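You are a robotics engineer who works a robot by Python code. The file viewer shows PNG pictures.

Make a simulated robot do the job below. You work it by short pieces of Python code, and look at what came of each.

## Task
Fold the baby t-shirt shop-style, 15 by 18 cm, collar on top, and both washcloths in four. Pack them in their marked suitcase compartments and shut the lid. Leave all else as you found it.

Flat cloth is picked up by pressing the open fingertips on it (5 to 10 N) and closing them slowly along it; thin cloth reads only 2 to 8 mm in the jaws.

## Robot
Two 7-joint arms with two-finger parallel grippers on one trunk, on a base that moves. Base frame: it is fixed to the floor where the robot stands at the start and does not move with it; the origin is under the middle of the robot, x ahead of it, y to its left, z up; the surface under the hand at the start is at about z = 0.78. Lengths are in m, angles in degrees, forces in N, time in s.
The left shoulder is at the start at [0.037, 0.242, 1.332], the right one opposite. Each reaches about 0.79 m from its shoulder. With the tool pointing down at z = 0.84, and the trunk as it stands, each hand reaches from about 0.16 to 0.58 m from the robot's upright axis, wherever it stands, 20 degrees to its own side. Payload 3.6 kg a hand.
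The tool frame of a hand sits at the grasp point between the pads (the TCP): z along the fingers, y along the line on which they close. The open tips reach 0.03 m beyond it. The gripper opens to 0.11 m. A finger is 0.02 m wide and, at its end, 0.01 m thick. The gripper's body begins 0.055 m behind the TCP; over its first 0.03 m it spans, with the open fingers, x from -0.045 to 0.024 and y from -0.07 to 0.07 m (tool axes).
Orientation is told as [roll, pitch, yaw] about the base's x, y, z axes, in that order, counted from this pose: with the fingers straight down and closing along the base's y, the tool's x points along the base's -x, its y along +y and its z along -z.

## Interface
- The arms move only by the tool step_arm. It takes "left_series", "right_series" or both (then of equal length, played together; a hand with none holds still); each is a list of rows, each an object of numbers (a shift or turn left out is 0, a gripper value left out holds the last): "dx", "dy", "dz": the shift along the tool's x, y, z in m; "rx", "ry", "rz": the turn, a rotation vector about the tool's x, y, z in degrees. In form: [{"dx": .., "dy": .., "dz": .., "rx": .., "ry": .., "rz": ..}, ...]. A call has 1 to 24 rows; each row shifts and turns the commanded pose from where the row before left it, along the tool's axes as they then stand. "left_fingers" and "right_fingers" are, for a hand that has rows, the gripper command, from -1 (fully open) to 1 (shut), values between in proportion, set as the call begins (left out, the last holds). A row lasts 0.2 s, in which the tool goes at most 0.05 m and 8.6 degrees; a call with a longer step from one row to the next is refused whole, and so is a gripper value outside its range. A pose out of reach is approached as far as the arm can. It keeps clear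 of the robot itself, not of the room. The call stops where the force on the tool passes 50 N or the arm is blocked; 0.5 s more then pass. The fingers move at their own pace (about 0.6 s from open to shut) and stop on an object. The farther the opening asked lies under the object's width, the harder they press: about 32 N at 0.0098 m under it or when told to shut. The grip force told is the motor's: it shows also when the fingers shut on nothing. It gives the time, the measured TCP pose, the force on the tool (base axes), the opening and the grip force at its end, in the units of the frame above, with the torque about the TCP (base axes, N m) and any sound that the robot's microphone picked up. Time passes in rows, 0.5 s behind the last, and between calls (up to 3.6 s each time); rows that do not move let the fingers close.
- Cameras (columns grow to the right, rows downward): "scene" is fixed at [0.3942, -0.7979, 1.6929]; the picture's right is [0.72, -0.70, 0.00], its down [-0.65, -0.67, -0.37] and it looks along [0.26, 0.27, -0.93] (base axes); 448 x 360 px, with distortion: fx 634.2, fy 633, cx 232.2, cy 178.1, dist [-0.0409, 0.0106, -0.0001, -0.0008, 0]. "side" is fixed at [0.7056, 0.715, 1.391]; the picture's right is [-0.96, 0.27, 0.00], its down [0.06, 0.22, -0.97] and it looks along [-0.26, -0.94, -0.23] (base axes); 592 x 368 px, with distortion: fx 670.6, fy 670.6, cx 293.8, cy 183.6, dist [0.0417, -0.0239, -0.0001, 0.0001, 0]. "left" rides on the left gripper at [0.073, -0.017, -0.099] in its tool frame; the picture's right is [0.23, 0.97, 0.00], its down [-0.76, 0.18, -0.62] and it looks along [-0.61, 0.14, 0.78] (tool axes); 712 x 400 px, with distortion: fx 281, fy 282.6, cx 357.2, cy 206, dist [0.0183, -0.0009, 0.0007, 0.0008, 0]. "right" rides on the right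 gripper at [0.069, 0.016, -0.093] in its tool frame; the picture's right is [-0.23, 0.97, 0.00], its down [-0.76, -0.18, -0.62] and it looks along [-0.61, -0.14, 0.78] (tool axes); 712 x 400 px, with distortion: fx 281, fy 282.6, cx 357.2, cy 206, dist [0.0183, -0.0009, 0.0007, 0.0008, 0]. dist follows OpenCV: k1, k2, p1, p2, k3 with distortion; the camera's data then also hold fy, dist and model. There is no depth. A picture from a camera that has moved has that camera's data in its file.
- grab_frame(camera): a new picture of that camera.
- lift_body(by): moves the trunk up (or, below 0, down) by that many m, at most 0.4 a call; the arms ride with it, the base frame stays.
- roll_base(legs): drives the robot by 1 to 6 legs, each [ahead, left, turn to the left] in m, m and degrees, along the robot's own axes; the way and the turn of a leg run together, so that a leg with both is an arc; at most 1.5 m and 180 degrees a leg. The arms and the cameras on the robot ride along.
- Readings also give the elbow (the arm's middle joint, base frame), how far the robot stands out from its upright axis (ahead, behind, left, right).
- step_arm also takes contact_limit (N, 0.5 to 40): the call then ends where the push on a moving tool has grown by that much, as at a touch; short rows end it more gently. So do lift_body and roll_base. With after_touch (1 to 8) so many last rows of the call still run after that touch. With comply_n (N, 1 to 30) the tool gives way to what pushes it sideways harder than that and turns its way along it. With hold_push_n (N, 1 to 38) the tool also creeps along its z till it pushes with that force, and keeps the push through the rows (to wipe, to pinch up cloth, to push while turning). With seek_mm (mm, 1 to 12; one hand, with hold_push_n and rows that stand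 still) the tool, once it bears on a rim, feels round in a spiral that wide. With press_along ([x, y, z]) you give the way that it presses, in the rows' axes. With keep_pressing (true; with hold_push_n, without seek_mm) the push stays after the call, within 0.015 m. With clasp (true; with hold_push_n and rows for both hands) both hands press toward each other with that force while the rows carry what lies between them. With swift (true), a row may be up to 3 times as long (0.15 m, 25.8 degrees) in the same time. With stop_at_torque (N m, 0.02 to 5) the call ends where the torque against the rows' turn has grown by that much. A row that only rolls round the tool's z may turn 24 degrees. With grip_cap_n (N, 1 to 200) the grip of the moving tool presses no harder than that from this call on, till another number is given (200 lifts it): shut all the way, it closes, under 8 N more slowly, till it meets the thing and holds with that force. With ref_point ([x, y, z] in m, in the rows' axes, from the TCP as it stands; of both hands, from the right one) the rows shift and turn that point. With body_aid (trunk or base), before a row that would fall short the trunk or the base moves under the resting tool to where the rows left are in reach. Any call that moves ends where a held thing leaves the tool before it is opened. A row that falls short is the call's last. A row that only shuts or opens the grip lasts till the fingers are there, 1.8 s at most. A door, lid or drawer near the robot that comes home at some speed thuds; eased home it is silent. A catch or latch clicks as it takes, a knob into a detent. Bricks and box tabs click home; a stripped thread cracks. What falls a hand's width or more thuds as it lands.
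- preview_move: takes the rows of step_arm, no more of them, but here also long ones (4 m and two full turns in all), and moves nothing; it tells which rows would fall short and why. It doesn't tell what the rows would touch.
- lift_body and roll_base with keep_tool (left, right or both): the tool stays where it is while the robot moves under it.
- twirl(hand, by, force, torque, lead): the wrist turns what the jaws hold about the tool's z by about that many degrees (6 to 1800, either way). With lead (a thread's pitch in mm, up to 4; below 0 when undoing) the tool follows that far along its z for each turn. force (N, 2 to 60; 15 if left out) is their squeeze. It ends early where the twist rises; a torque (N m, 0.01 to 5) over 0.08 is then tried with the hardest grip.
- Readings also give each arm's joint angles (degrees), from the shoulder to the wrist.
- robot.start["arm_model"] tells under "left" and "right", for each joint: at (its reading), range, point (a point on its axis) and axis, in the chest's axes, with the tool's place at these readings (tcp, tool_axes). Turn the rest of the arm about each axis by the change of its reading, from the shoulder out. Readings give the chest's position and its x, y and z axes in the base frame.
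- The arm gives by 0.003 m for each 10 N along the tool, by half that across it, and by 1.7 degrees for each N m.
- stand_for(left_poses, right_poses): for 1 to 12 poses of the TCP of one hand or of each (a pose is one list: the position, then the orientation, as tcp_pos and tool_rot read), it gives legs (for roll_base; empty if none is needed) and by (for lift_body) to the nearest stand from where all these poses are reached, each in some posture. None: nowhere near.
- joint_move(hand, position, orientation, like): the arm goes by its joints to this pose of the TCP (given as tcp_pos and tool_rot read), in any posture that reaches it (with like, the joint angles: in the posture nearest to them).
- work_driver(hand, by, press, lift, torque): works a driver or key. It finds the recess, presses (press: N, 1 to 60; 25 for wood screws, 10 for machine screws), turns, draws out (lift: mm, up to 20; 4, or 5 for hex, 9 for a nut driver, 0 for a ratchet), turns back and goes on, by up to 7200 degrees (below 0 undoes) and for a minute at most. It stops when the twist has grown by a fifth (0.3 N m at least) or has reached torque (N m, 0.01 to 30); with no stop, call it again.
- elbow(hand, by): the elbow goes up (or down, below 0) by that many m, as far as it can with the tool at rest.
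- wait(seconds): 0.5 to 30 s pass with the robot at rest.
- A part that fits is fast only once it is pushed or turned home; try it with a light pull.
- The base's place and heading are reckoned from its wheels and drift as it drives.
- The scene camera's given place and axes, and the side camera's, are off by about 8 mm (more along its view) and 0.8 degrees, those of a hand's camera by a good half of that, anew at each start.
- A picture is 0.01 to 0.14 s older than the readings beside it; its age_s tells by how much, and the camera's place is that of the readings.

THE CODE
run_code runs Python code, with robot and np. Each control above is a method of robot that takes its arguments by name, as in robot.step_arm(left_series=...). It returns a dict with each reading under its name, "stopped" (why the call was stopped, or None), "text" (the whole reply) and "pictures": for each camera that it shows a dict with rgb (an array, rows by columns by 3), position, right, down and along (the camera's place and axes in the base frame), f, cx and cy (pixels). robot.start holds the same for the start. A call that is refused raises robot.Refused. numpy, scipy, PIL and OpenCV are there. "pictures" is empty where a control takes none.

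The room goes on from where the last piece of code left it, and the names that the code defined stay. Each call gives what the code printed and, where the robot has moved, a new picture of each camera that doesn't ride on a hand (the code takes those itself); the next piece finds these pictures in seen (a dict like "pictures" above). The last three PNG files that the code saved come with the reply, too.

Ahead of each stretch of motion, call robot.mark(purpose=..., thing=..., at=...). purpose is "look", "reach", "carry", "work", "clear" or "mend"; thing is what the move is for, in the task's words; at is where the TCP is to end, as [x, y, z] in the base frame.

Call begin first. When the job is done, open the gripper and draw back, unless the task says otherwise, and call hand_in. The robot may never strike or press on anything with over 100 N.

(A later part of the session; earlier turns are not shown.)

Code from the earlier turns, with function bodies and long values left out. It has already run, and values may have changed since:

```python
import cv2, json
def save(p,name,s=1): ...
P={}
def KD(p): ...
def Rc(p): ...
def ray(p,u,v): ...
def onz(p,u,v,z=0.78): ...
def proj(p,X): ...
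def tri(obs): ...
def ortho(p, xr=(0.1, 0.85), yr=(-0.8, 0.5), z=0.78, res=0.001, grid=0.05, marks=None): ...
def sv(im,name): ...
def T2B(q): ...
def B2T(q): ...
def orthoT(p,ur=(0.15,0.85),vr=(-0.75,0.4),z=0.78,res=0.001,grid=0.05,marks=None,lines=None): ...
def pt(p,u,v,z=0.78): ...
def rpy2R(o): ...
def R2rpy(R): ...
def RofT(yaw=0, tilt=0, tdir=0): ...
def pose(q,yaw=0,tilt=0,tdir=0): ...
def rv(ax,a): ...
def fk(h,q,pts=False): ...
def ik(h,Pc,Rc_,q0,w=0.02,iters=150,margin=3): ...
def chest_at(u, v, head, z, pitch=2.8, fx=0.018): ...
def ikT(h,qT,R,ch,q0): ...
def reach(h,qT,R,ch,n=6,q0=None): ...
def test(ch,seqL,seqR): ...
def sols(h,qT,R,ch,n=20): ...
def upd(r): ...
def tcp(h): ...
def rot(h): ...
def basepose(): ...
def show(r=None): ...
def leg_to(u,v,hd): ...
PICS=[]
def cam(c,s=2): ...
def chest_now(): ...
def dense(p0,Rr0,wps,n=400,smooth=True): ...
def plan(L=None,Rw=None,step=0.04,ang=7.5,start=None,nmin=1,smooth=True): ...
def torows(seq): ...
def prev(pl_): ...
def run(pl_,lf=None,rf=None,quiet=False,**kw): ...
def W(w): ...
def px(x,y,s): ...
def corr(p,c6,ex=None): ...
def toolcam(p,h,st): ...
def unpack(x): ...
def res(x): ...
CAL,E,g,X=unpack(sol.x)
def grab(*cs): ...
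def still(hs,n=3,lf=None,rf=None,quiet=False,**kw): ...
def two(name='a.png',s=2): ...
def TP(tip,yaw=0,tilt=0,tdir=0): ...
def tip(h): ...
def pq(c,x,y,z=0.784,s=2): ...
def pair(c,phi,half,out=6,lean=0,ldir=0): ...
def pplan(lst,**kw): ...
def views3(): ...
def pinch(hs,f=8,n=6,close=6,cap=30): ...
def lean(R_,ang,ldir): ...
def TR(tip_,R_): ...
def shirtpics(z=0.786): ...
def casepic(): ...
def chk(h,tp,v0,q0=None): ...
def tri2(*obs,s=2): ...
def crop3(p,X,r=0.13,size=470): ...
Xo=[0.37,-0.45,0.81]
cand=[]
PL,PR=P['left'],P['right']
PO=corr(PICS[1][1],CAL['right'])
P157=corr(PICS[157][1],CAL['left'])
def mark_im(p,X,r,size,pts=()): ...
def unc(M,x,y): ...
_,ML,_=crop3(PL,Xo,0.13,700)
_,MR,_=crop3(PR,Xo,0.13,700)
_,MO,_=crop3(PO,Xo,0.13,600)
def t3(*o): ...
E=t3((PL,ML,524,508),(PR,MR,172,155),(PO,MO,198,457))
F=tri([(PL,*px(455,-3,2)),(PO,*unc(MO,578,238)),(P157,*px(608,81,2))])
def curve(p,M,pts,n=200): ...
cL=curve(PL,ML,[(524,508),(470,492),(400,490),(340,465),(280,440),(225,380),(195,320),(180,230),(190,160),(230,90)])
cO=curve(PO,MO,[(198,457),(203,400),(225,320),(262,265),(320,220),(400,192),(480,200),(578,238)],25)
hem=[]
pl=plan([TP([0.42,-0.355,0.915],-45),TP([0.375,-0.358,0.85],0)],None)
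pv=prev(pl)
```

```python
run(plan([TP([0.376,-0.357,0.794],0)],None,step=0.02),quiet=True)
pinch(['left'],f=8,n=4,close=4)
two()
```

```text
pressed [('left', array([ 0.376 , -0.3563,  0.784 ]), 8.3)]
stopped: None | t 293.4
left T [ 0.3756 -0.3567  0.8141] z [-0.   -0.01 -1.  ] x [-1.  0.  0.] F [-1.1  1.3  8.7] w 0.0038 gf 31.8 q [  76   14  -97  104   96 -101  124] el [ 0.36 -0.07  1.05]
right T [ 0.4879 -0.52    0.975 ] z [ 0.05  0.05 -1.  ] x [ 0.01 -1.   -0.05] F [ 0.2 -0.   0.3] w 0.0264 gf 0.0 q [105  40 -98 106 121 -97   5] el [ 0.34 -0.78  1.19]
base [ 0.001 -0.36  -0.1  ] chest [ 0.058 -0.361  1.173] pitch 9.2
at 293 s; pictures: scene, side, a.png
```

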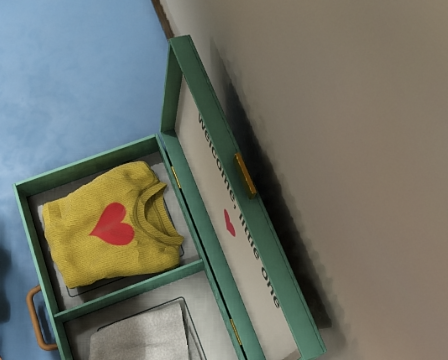

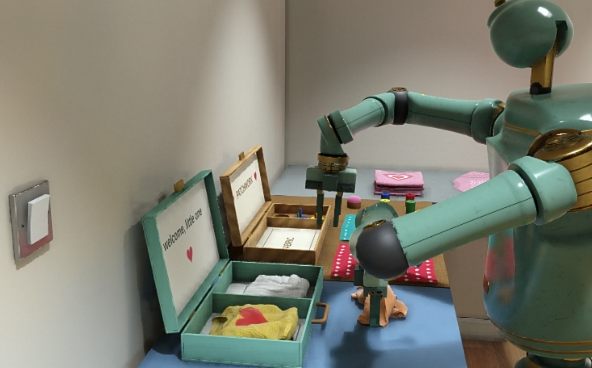

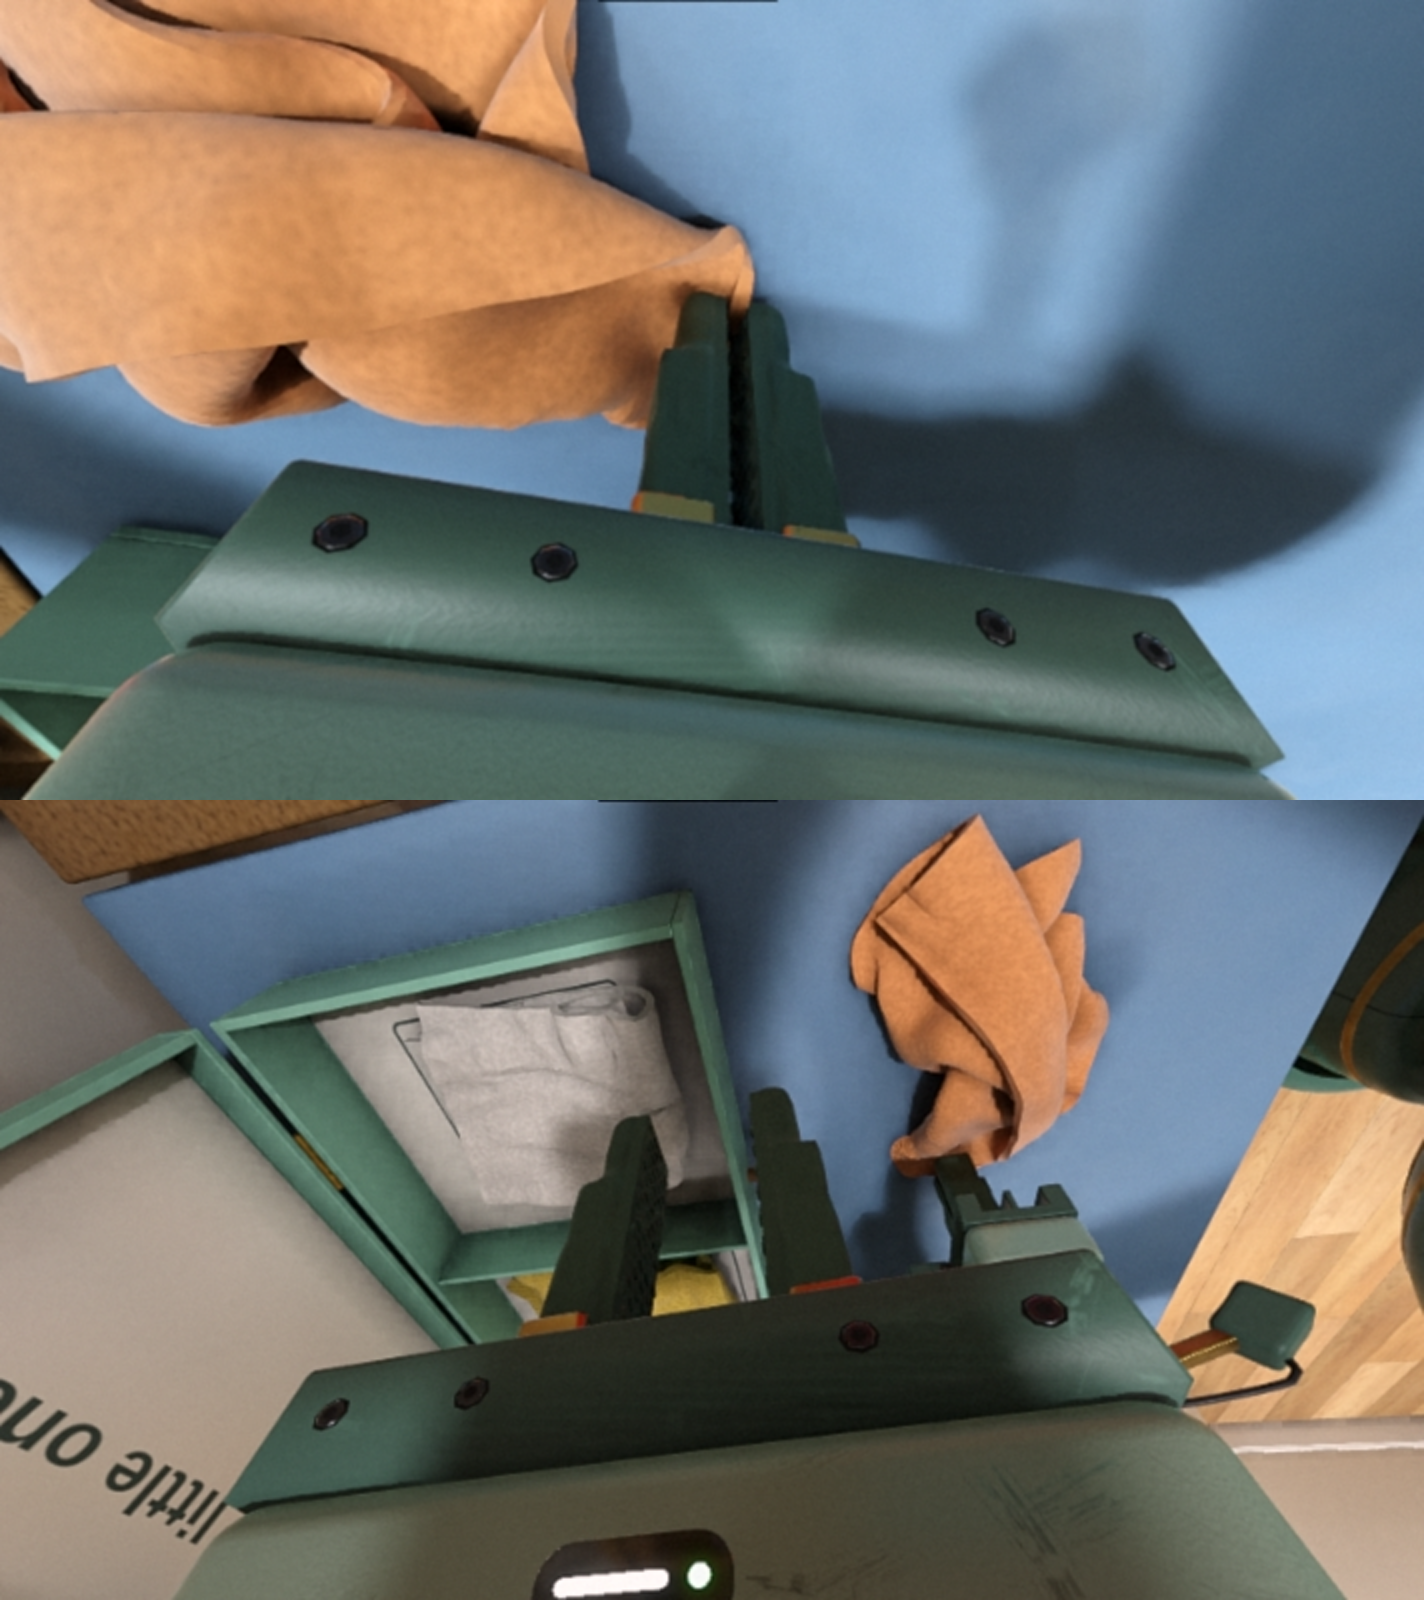

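```python
robot.mark(purpose='work',thing='spread orange washcloth',at=list(T2B([0.36,-0.22,0.96])))
pl=plan([TP([0.374,-0.335,0.83],0),TP([0.366,-0.28,0.90],-5),TP([0.36,-0.22,0.93],-10)],None,step=0.025)
pv=prev(pl)
if 'every row' in pv['text']:
    run(pl,lf=1)
    views3()
```

```text
preview 9 rows: every row is in reach
stopped: None | t 295.7
left T [ 0.3603 -0.2202  0.958 ] z [-0.  0. -1.] x [-0.99  0.17  0.  ] F [-0.1  0.2 -0.4] w 0.0036 gf 32.4 q [  95   42  -90  132  121 -109  115] el [0.33 0.07 1.15]
right T [ 0.4884 -0.5201  0.9748] z [ 0.05  0.05 -1.  ] x [ 0.01 -1.   -0.05] F [ 0.1 -0.1  0.4] w 0.0264 gf 0.2 q [105  40 -98 106 121 -97   5] el [ 0.34 -0.78  1.19]
base [ 0.001 -0.36  -0.1  ] chest [ 0.059 -0.361  1.173] pitch 9.2
at 296 s; pictures: scene, side, a.png, b.png
```

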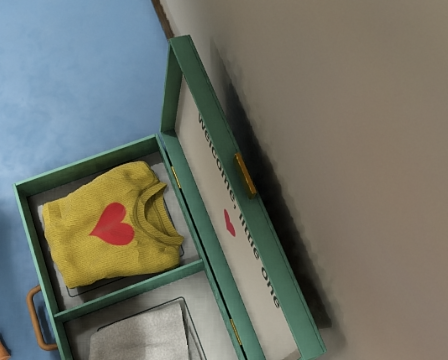

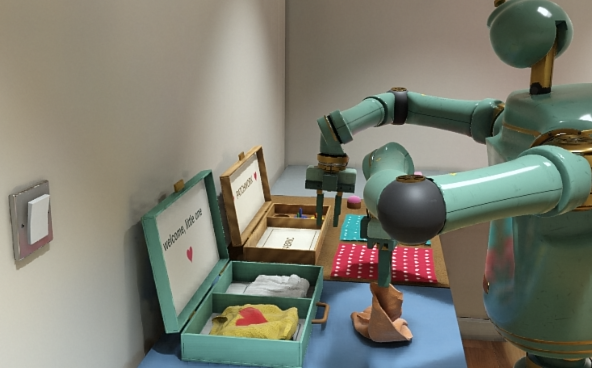

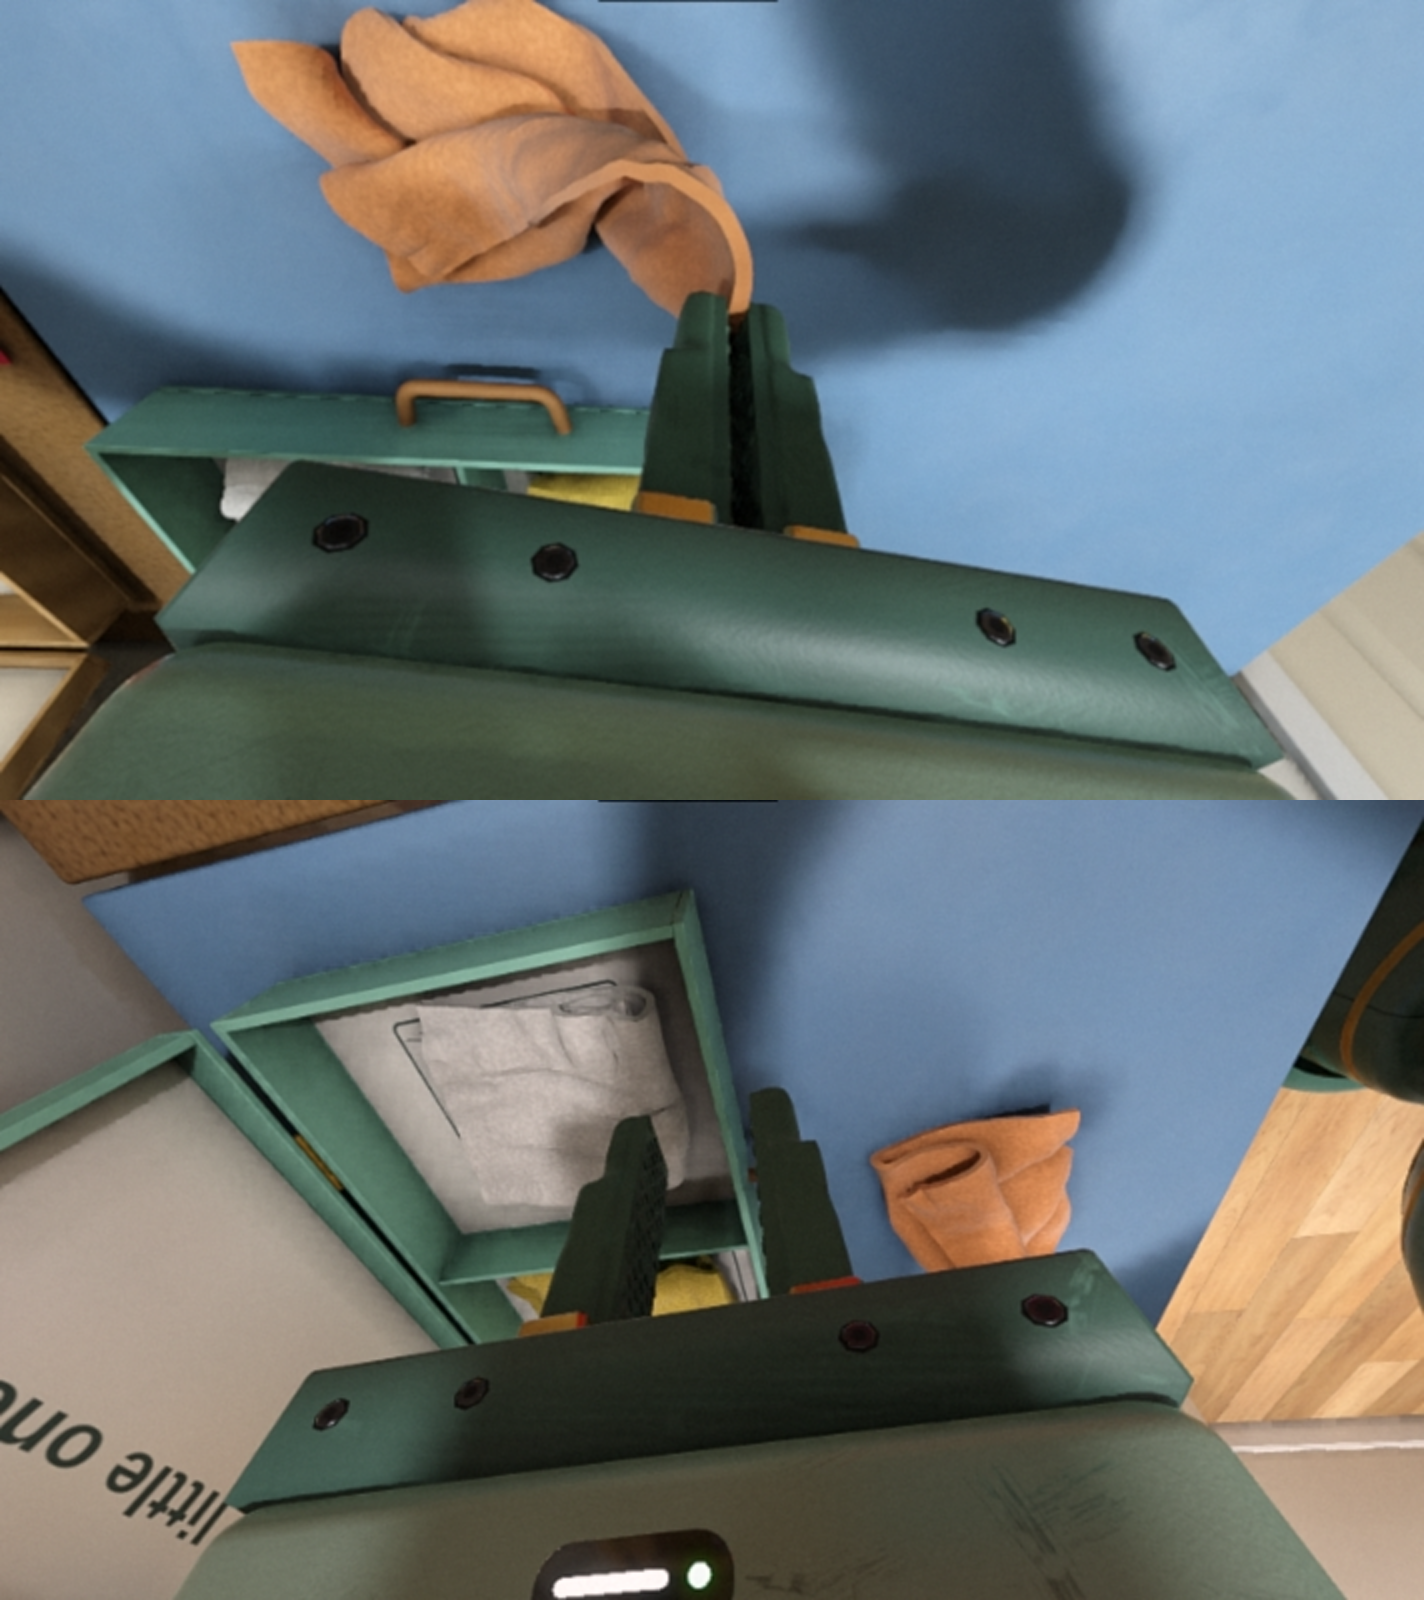

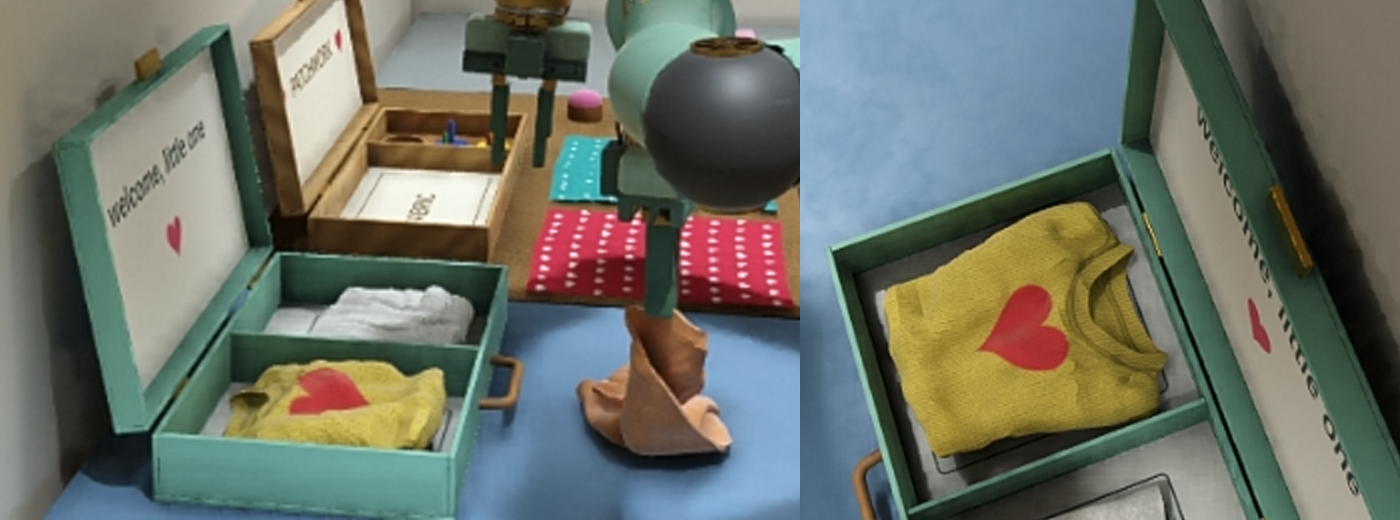

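```python
pl=plan([TP([0.375,-0.245,1.02],-10,4,0),TP([0.39,-0.26,1.10],-10,10,0)],None,step=0.035)
pv=prev(pl)
if 'every row' in pv['text']:
    run(pl,lf=1)
    views3()
    sv(crop3(P['side'],[0.39,-0.26,0.94],0.2,900)[0],'c.png')
```

```text
preview 6 rows: every row is in reach
stopped: None | t 297.7
left T [ 0.3842 -0.2619  1.1297] z [ 0.17  0.   -0.99] x [-0.97  0.18 -0.17] F [ 0.6  0.3 -1.1] w 0.0036 gf 31.5 q [ 121   33  -84  122  145 -117  120] el [0.33 0.02 1.28]
right T [ 0.4885 -0.5197  0.9745] z [ 0.05  0.05 -1.  ] x [ 0.01 -1.   -0.05] F [ 0.1  0.1 -0.1] w 0.0264 gf 0.1 q [104  40 -98 106 121 -96   5] el [ 0.34 -0.78  1.19]
base [ 0.001 -0.36  -0.1  ] chest [ 0.059 -0.361  1.174] pitch 9.2
at 299 s; pictures: scene, side, a.png, b.png, c.png
```

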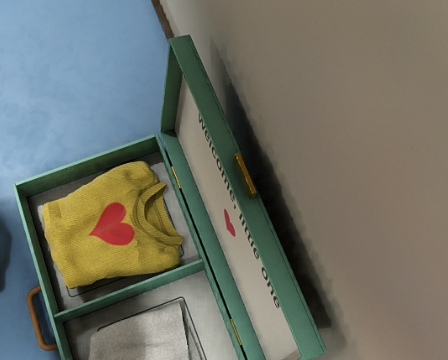

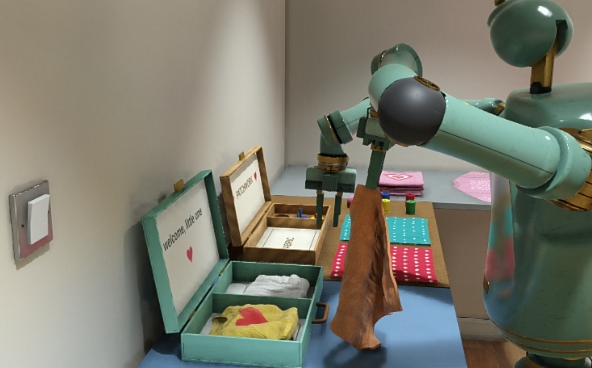

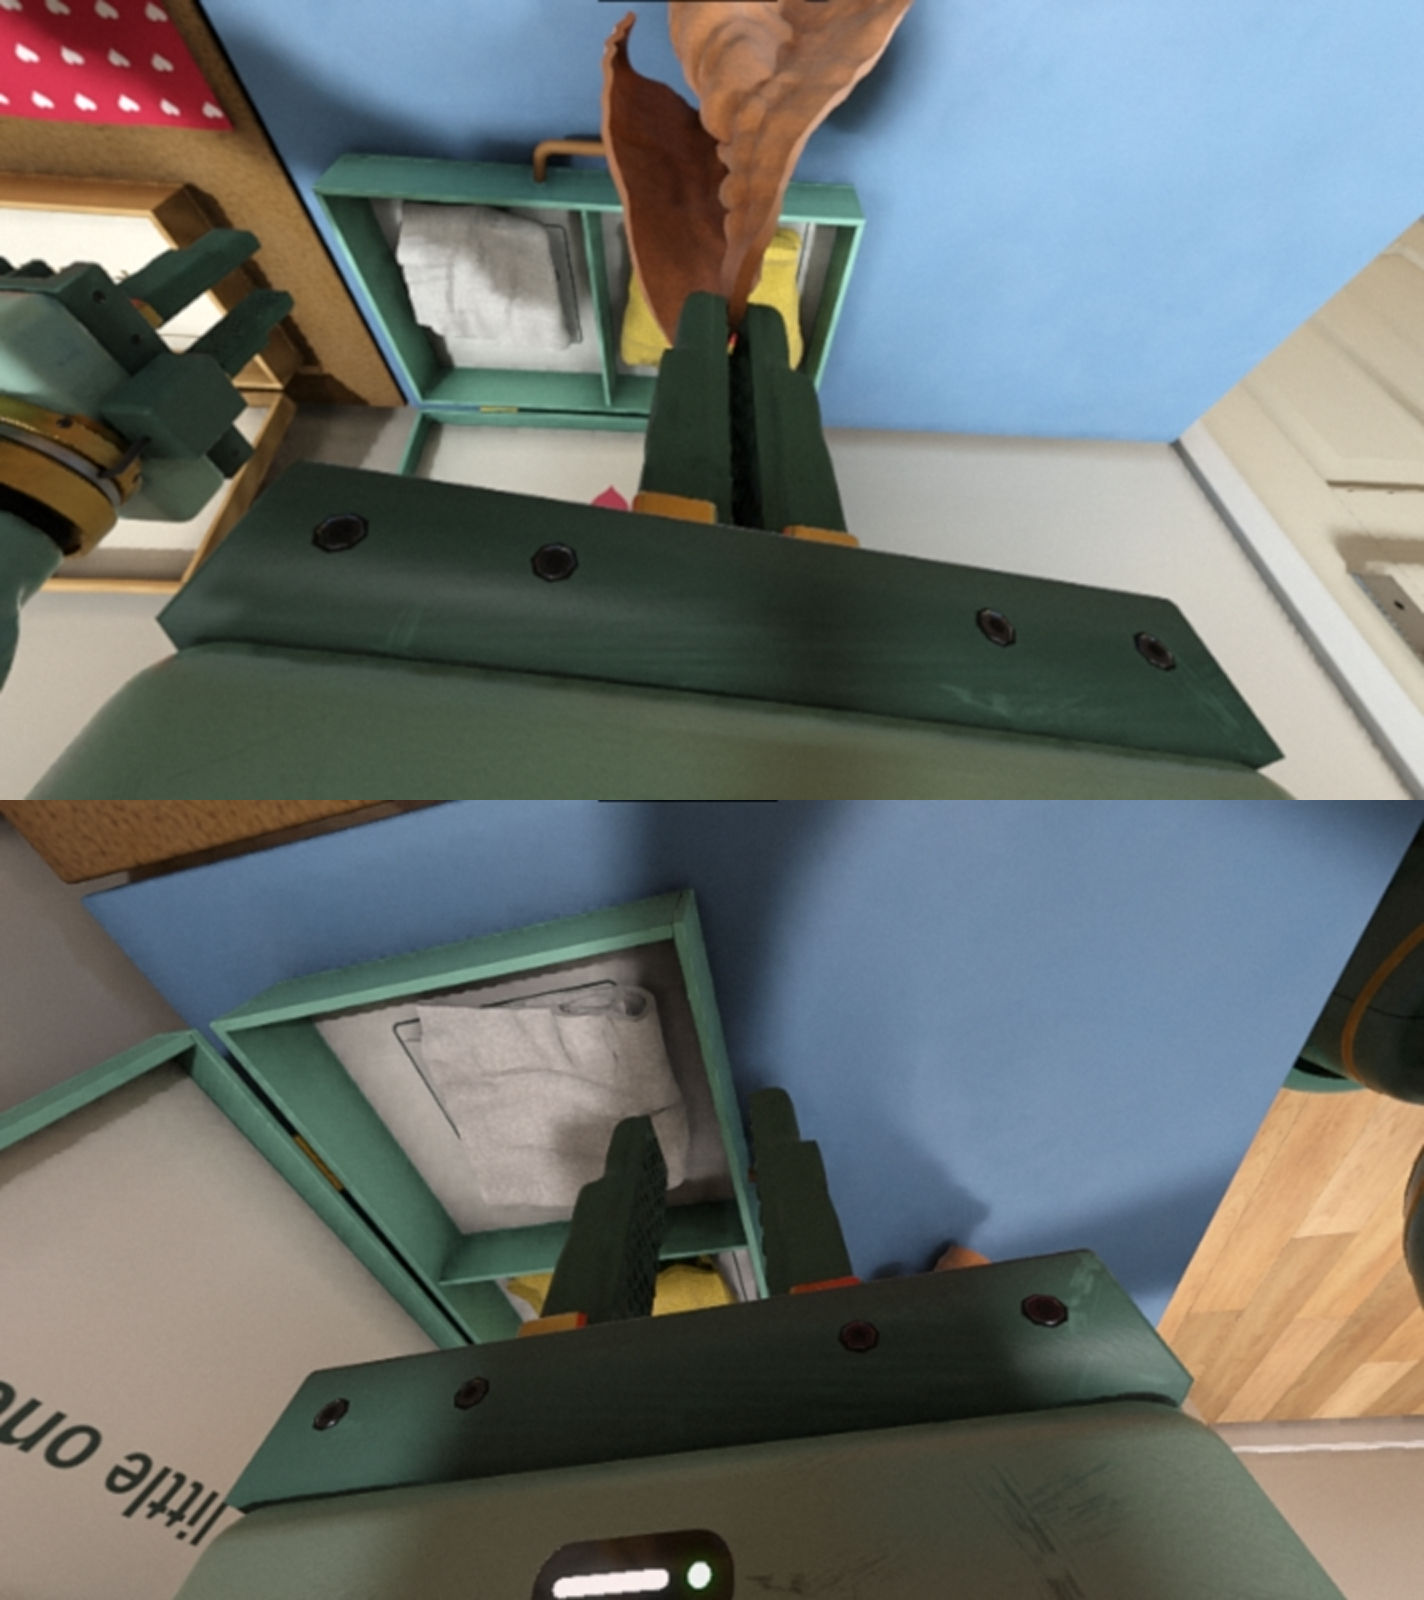

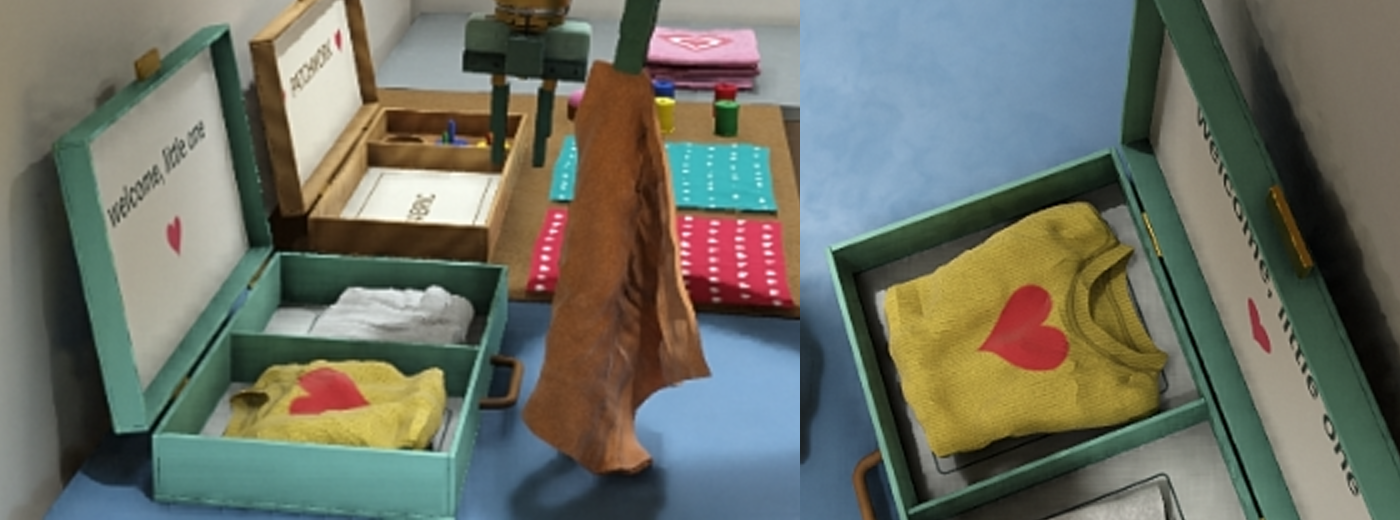

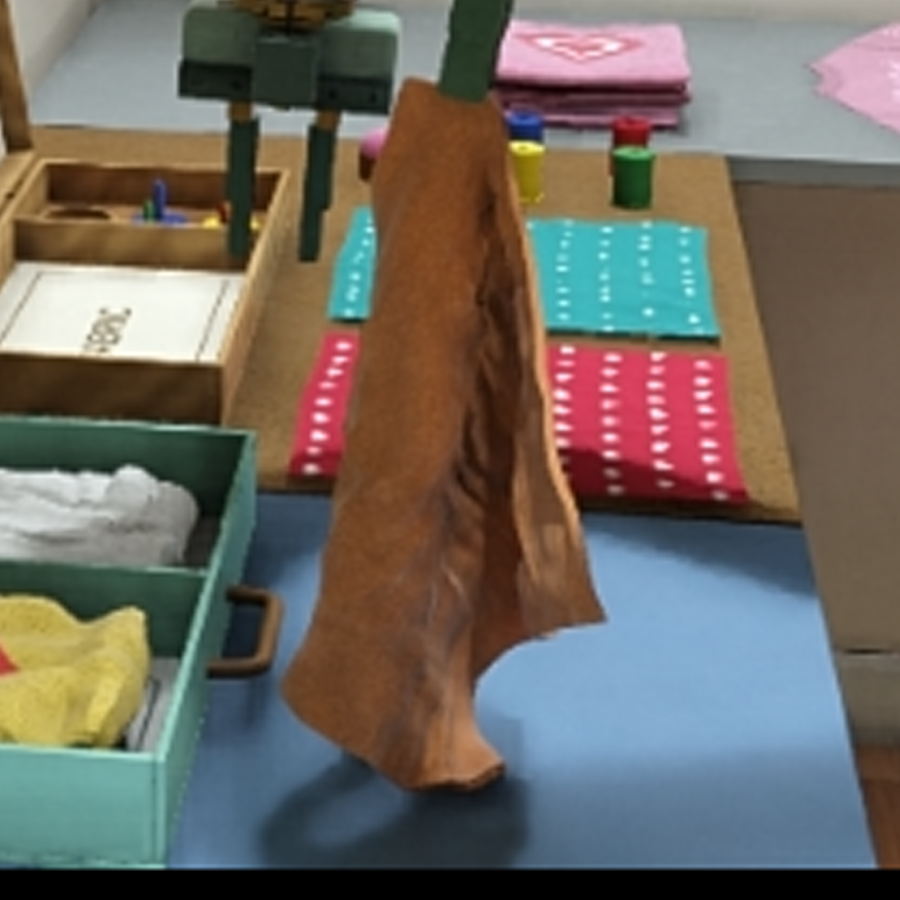

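```python
robot.mark(purpose='carry',thing='orange washcloth to the clear table',at=list(T2B([0.385,0.04,1.13])))
r=upd(robot.roll_base(legs=[leg_to(0.0,-0.06,0)])); show(r)
views3()
X=tip('left')-[0,0,0.16]
sv(np.hstack([crop3(P['side'],X,0.2,700)[0],crop3(P['scene'],X+[0.05,-0.03,-0.08],0.2,700)[0]]),'c.png')
for z in (0.86,0.88): print(pq('left',632,15,z),pq('left',905,2,z))
```

```text
stopped: None | t 301.4
left T [0.3848 0.0387 1.1294] z [ 0.17  0.   -0.98] x [-0.97  0.17 -0.17] F [ 0.2  0.3 -1. ] w 0.0036 gf 31.9 q [ 121   32  -84  122  145 -117  120] el [0.33 0.32 1.28]
right T [ 0.4884 -0.2191  0.9747] z [ 0.05  0.05 -1.  ] x [ 0.01 -1.   -0.05] F [0.1 0.3 0.3] w 0.0264 gf 0.1 q [104  40 -98 106 121 -96   5] el [ 0.33 -0.48  1.19]
base [-0.002 -0.058  0.   ] chest [ 0.058 -0.06   1.174] pitch 9.2
[ 0.3825 -0.0107  0.86  ] [0.3692 0.1307 0.86  ]
[ 0.3775 -0.0084  0.88  ] [0.365  0.1251 0.88  ]
at 303 s; pictures: scene, side, a.png, b.png, c.png
```

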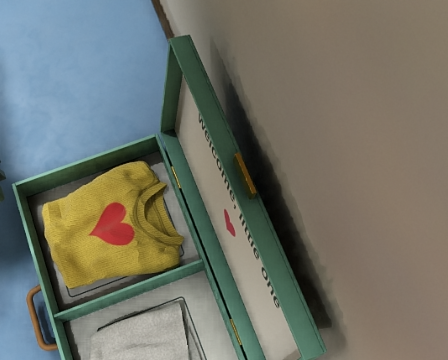

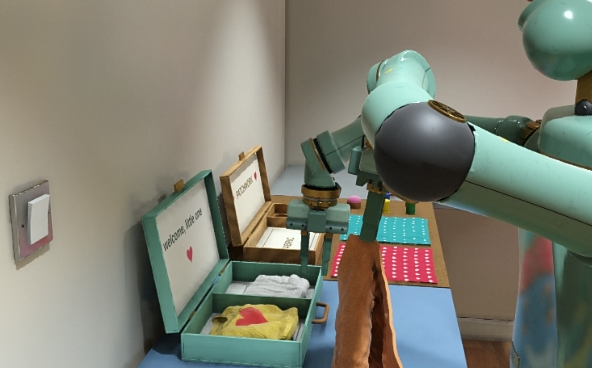

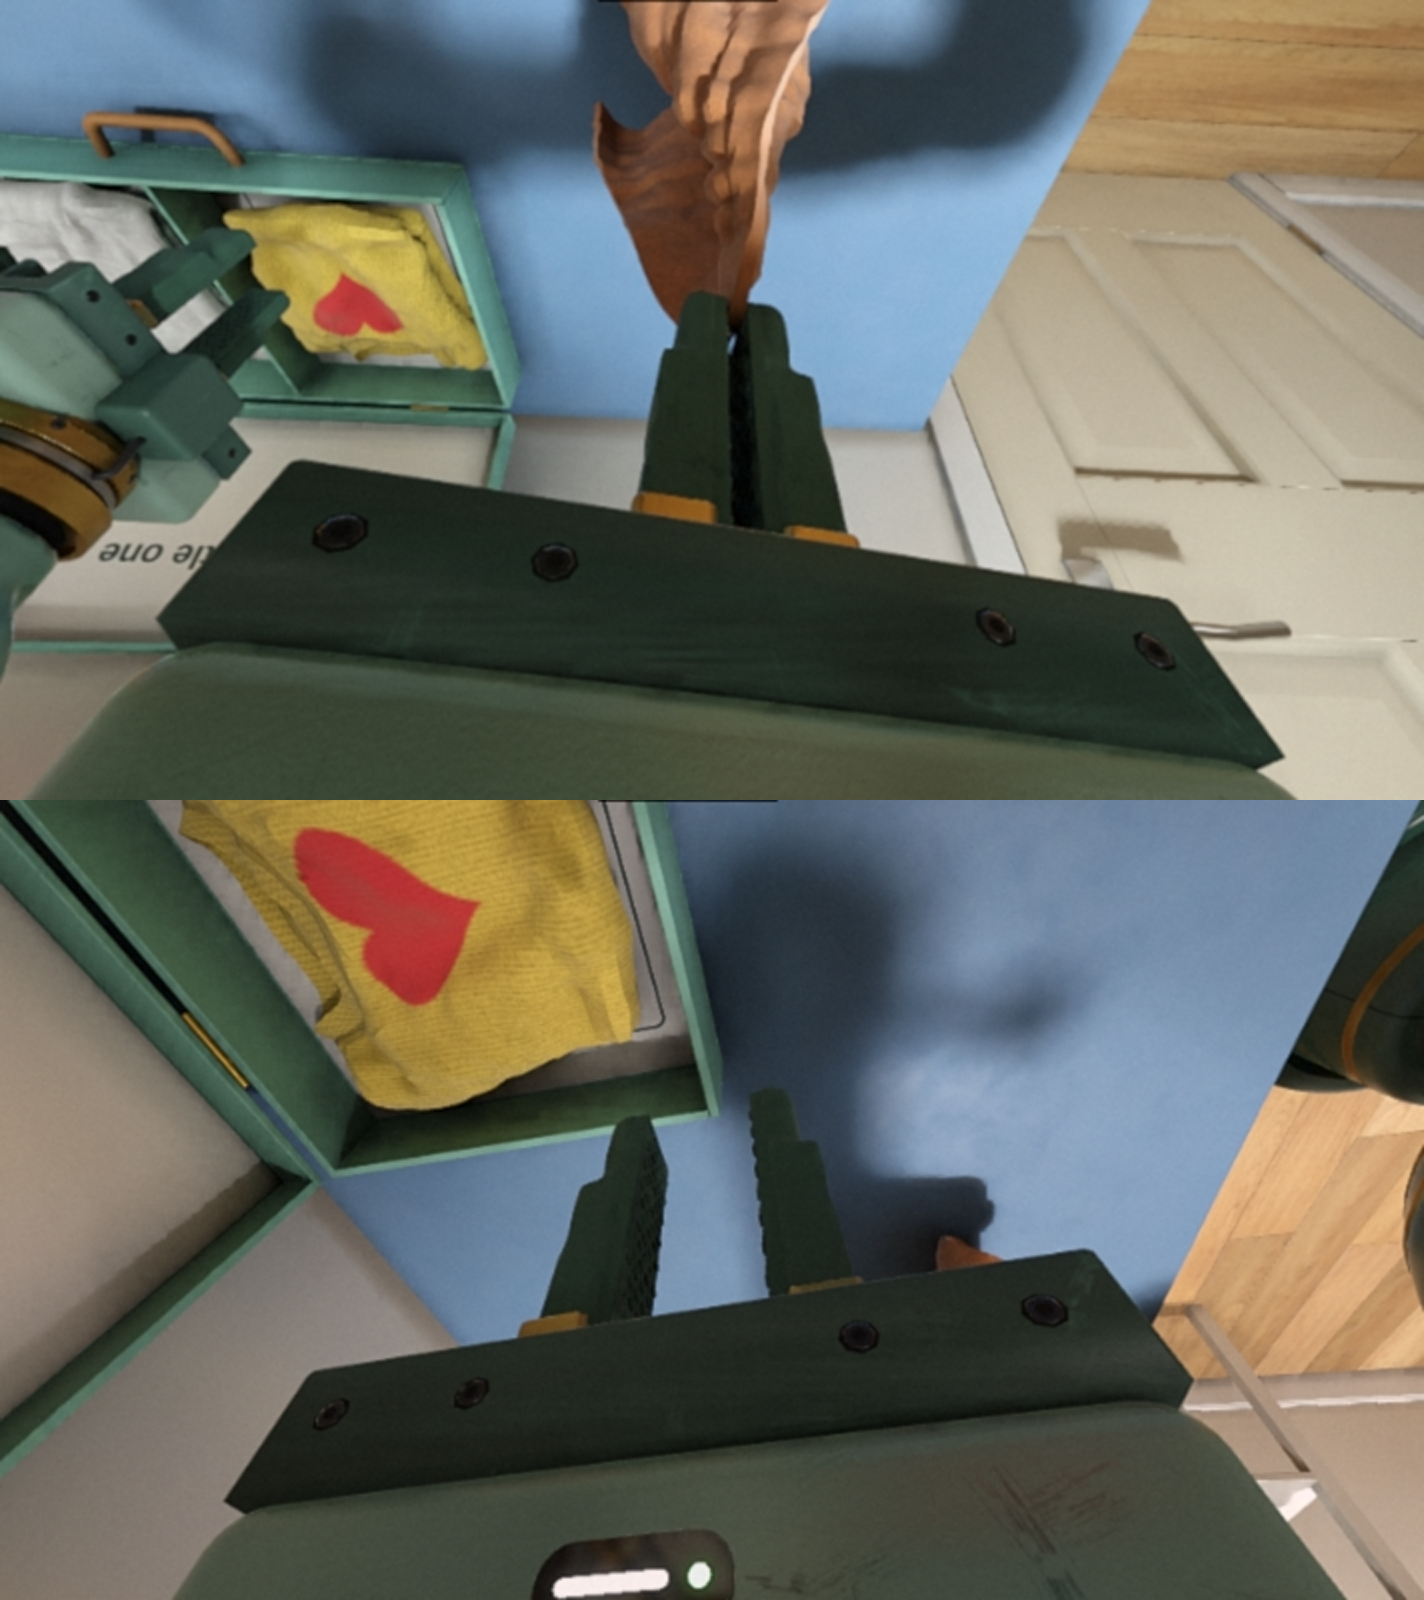

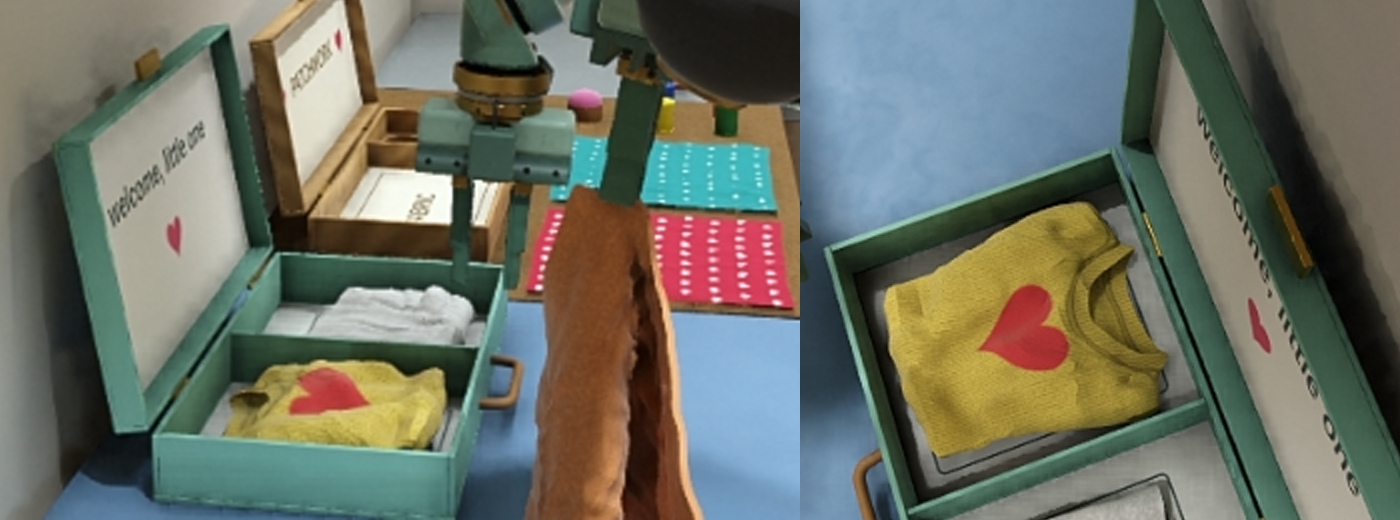

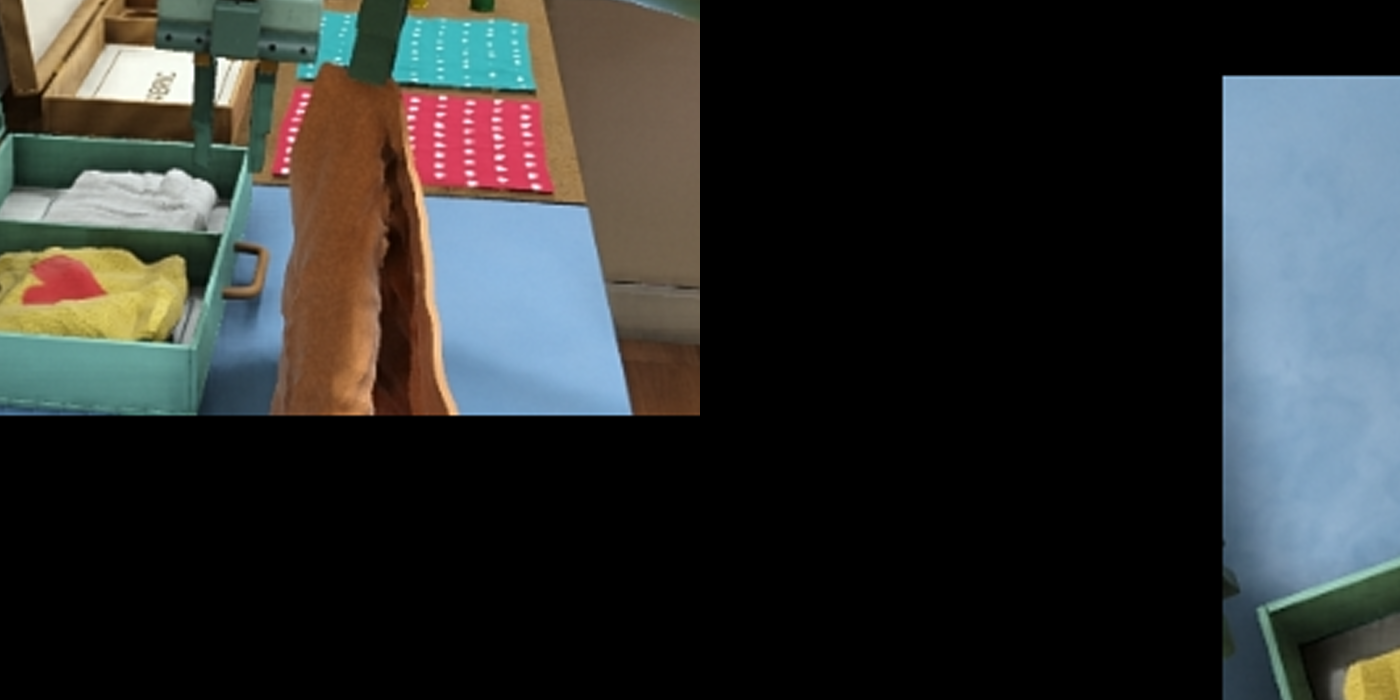

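```python
robot.mark(purpose='work',thing='spread orange washcloth',at=list(T2B([0.575,0.10,0.87])))
pl=plan([TP([0.35,0.02,1.10],-10,8,0),TP([0.36,0.025,1.06],-10,8,0),TP([0.42,0.045,0.99],-18,8,0),TP([0.50,0.075,0.915],-40,8,0),TP([0.58,0.10,0.845],-62,8,0)],None,step=0.025)
pv=prev(pl)
if 'every row' in pv['text']:
    run(pl,lf=1)
    views3()
    kw=dict(ur=(0.26,0.66),vr=(-0.18,0.26),res=0.0007,grid=0.02)
    sv(np.hstack([orthoT(P['left'],z=0.79,**kw),orthoT(P['right'],z=0.79,**kw)]),'c.png')
```

```text
preview 17 rows: every row is in reach
stopped: None | t 306.4
left T [0.5754 0.0999 0.8744] z [ 0.13  0.   -0.99] x [-0.47  0.88 -0.06] F [ 0.4  0.6 -0.4] w 0.0036 gf 32.0 q [  75   28  -73   82   96 -106   22] el [0.34 0.3  1.06]
right T [ 0.4882 -0.2197  0.9747] z [ 0.05  0.05 -1.  ] x [ 0.01 -1.   -0.05] F [ 0.3 -0.2  0.1] w 0.0264 gf 0.0 q [104  40 -98 106 121 -96   5] el [ 0.33 -0.48  1.19]
base [-0.002 -0.058  0.   ] chest [ 0.058 -0.061  1.174] pitch 9.2
at 306 s; pictures: scene, side, a.png, b.png, c.png
```

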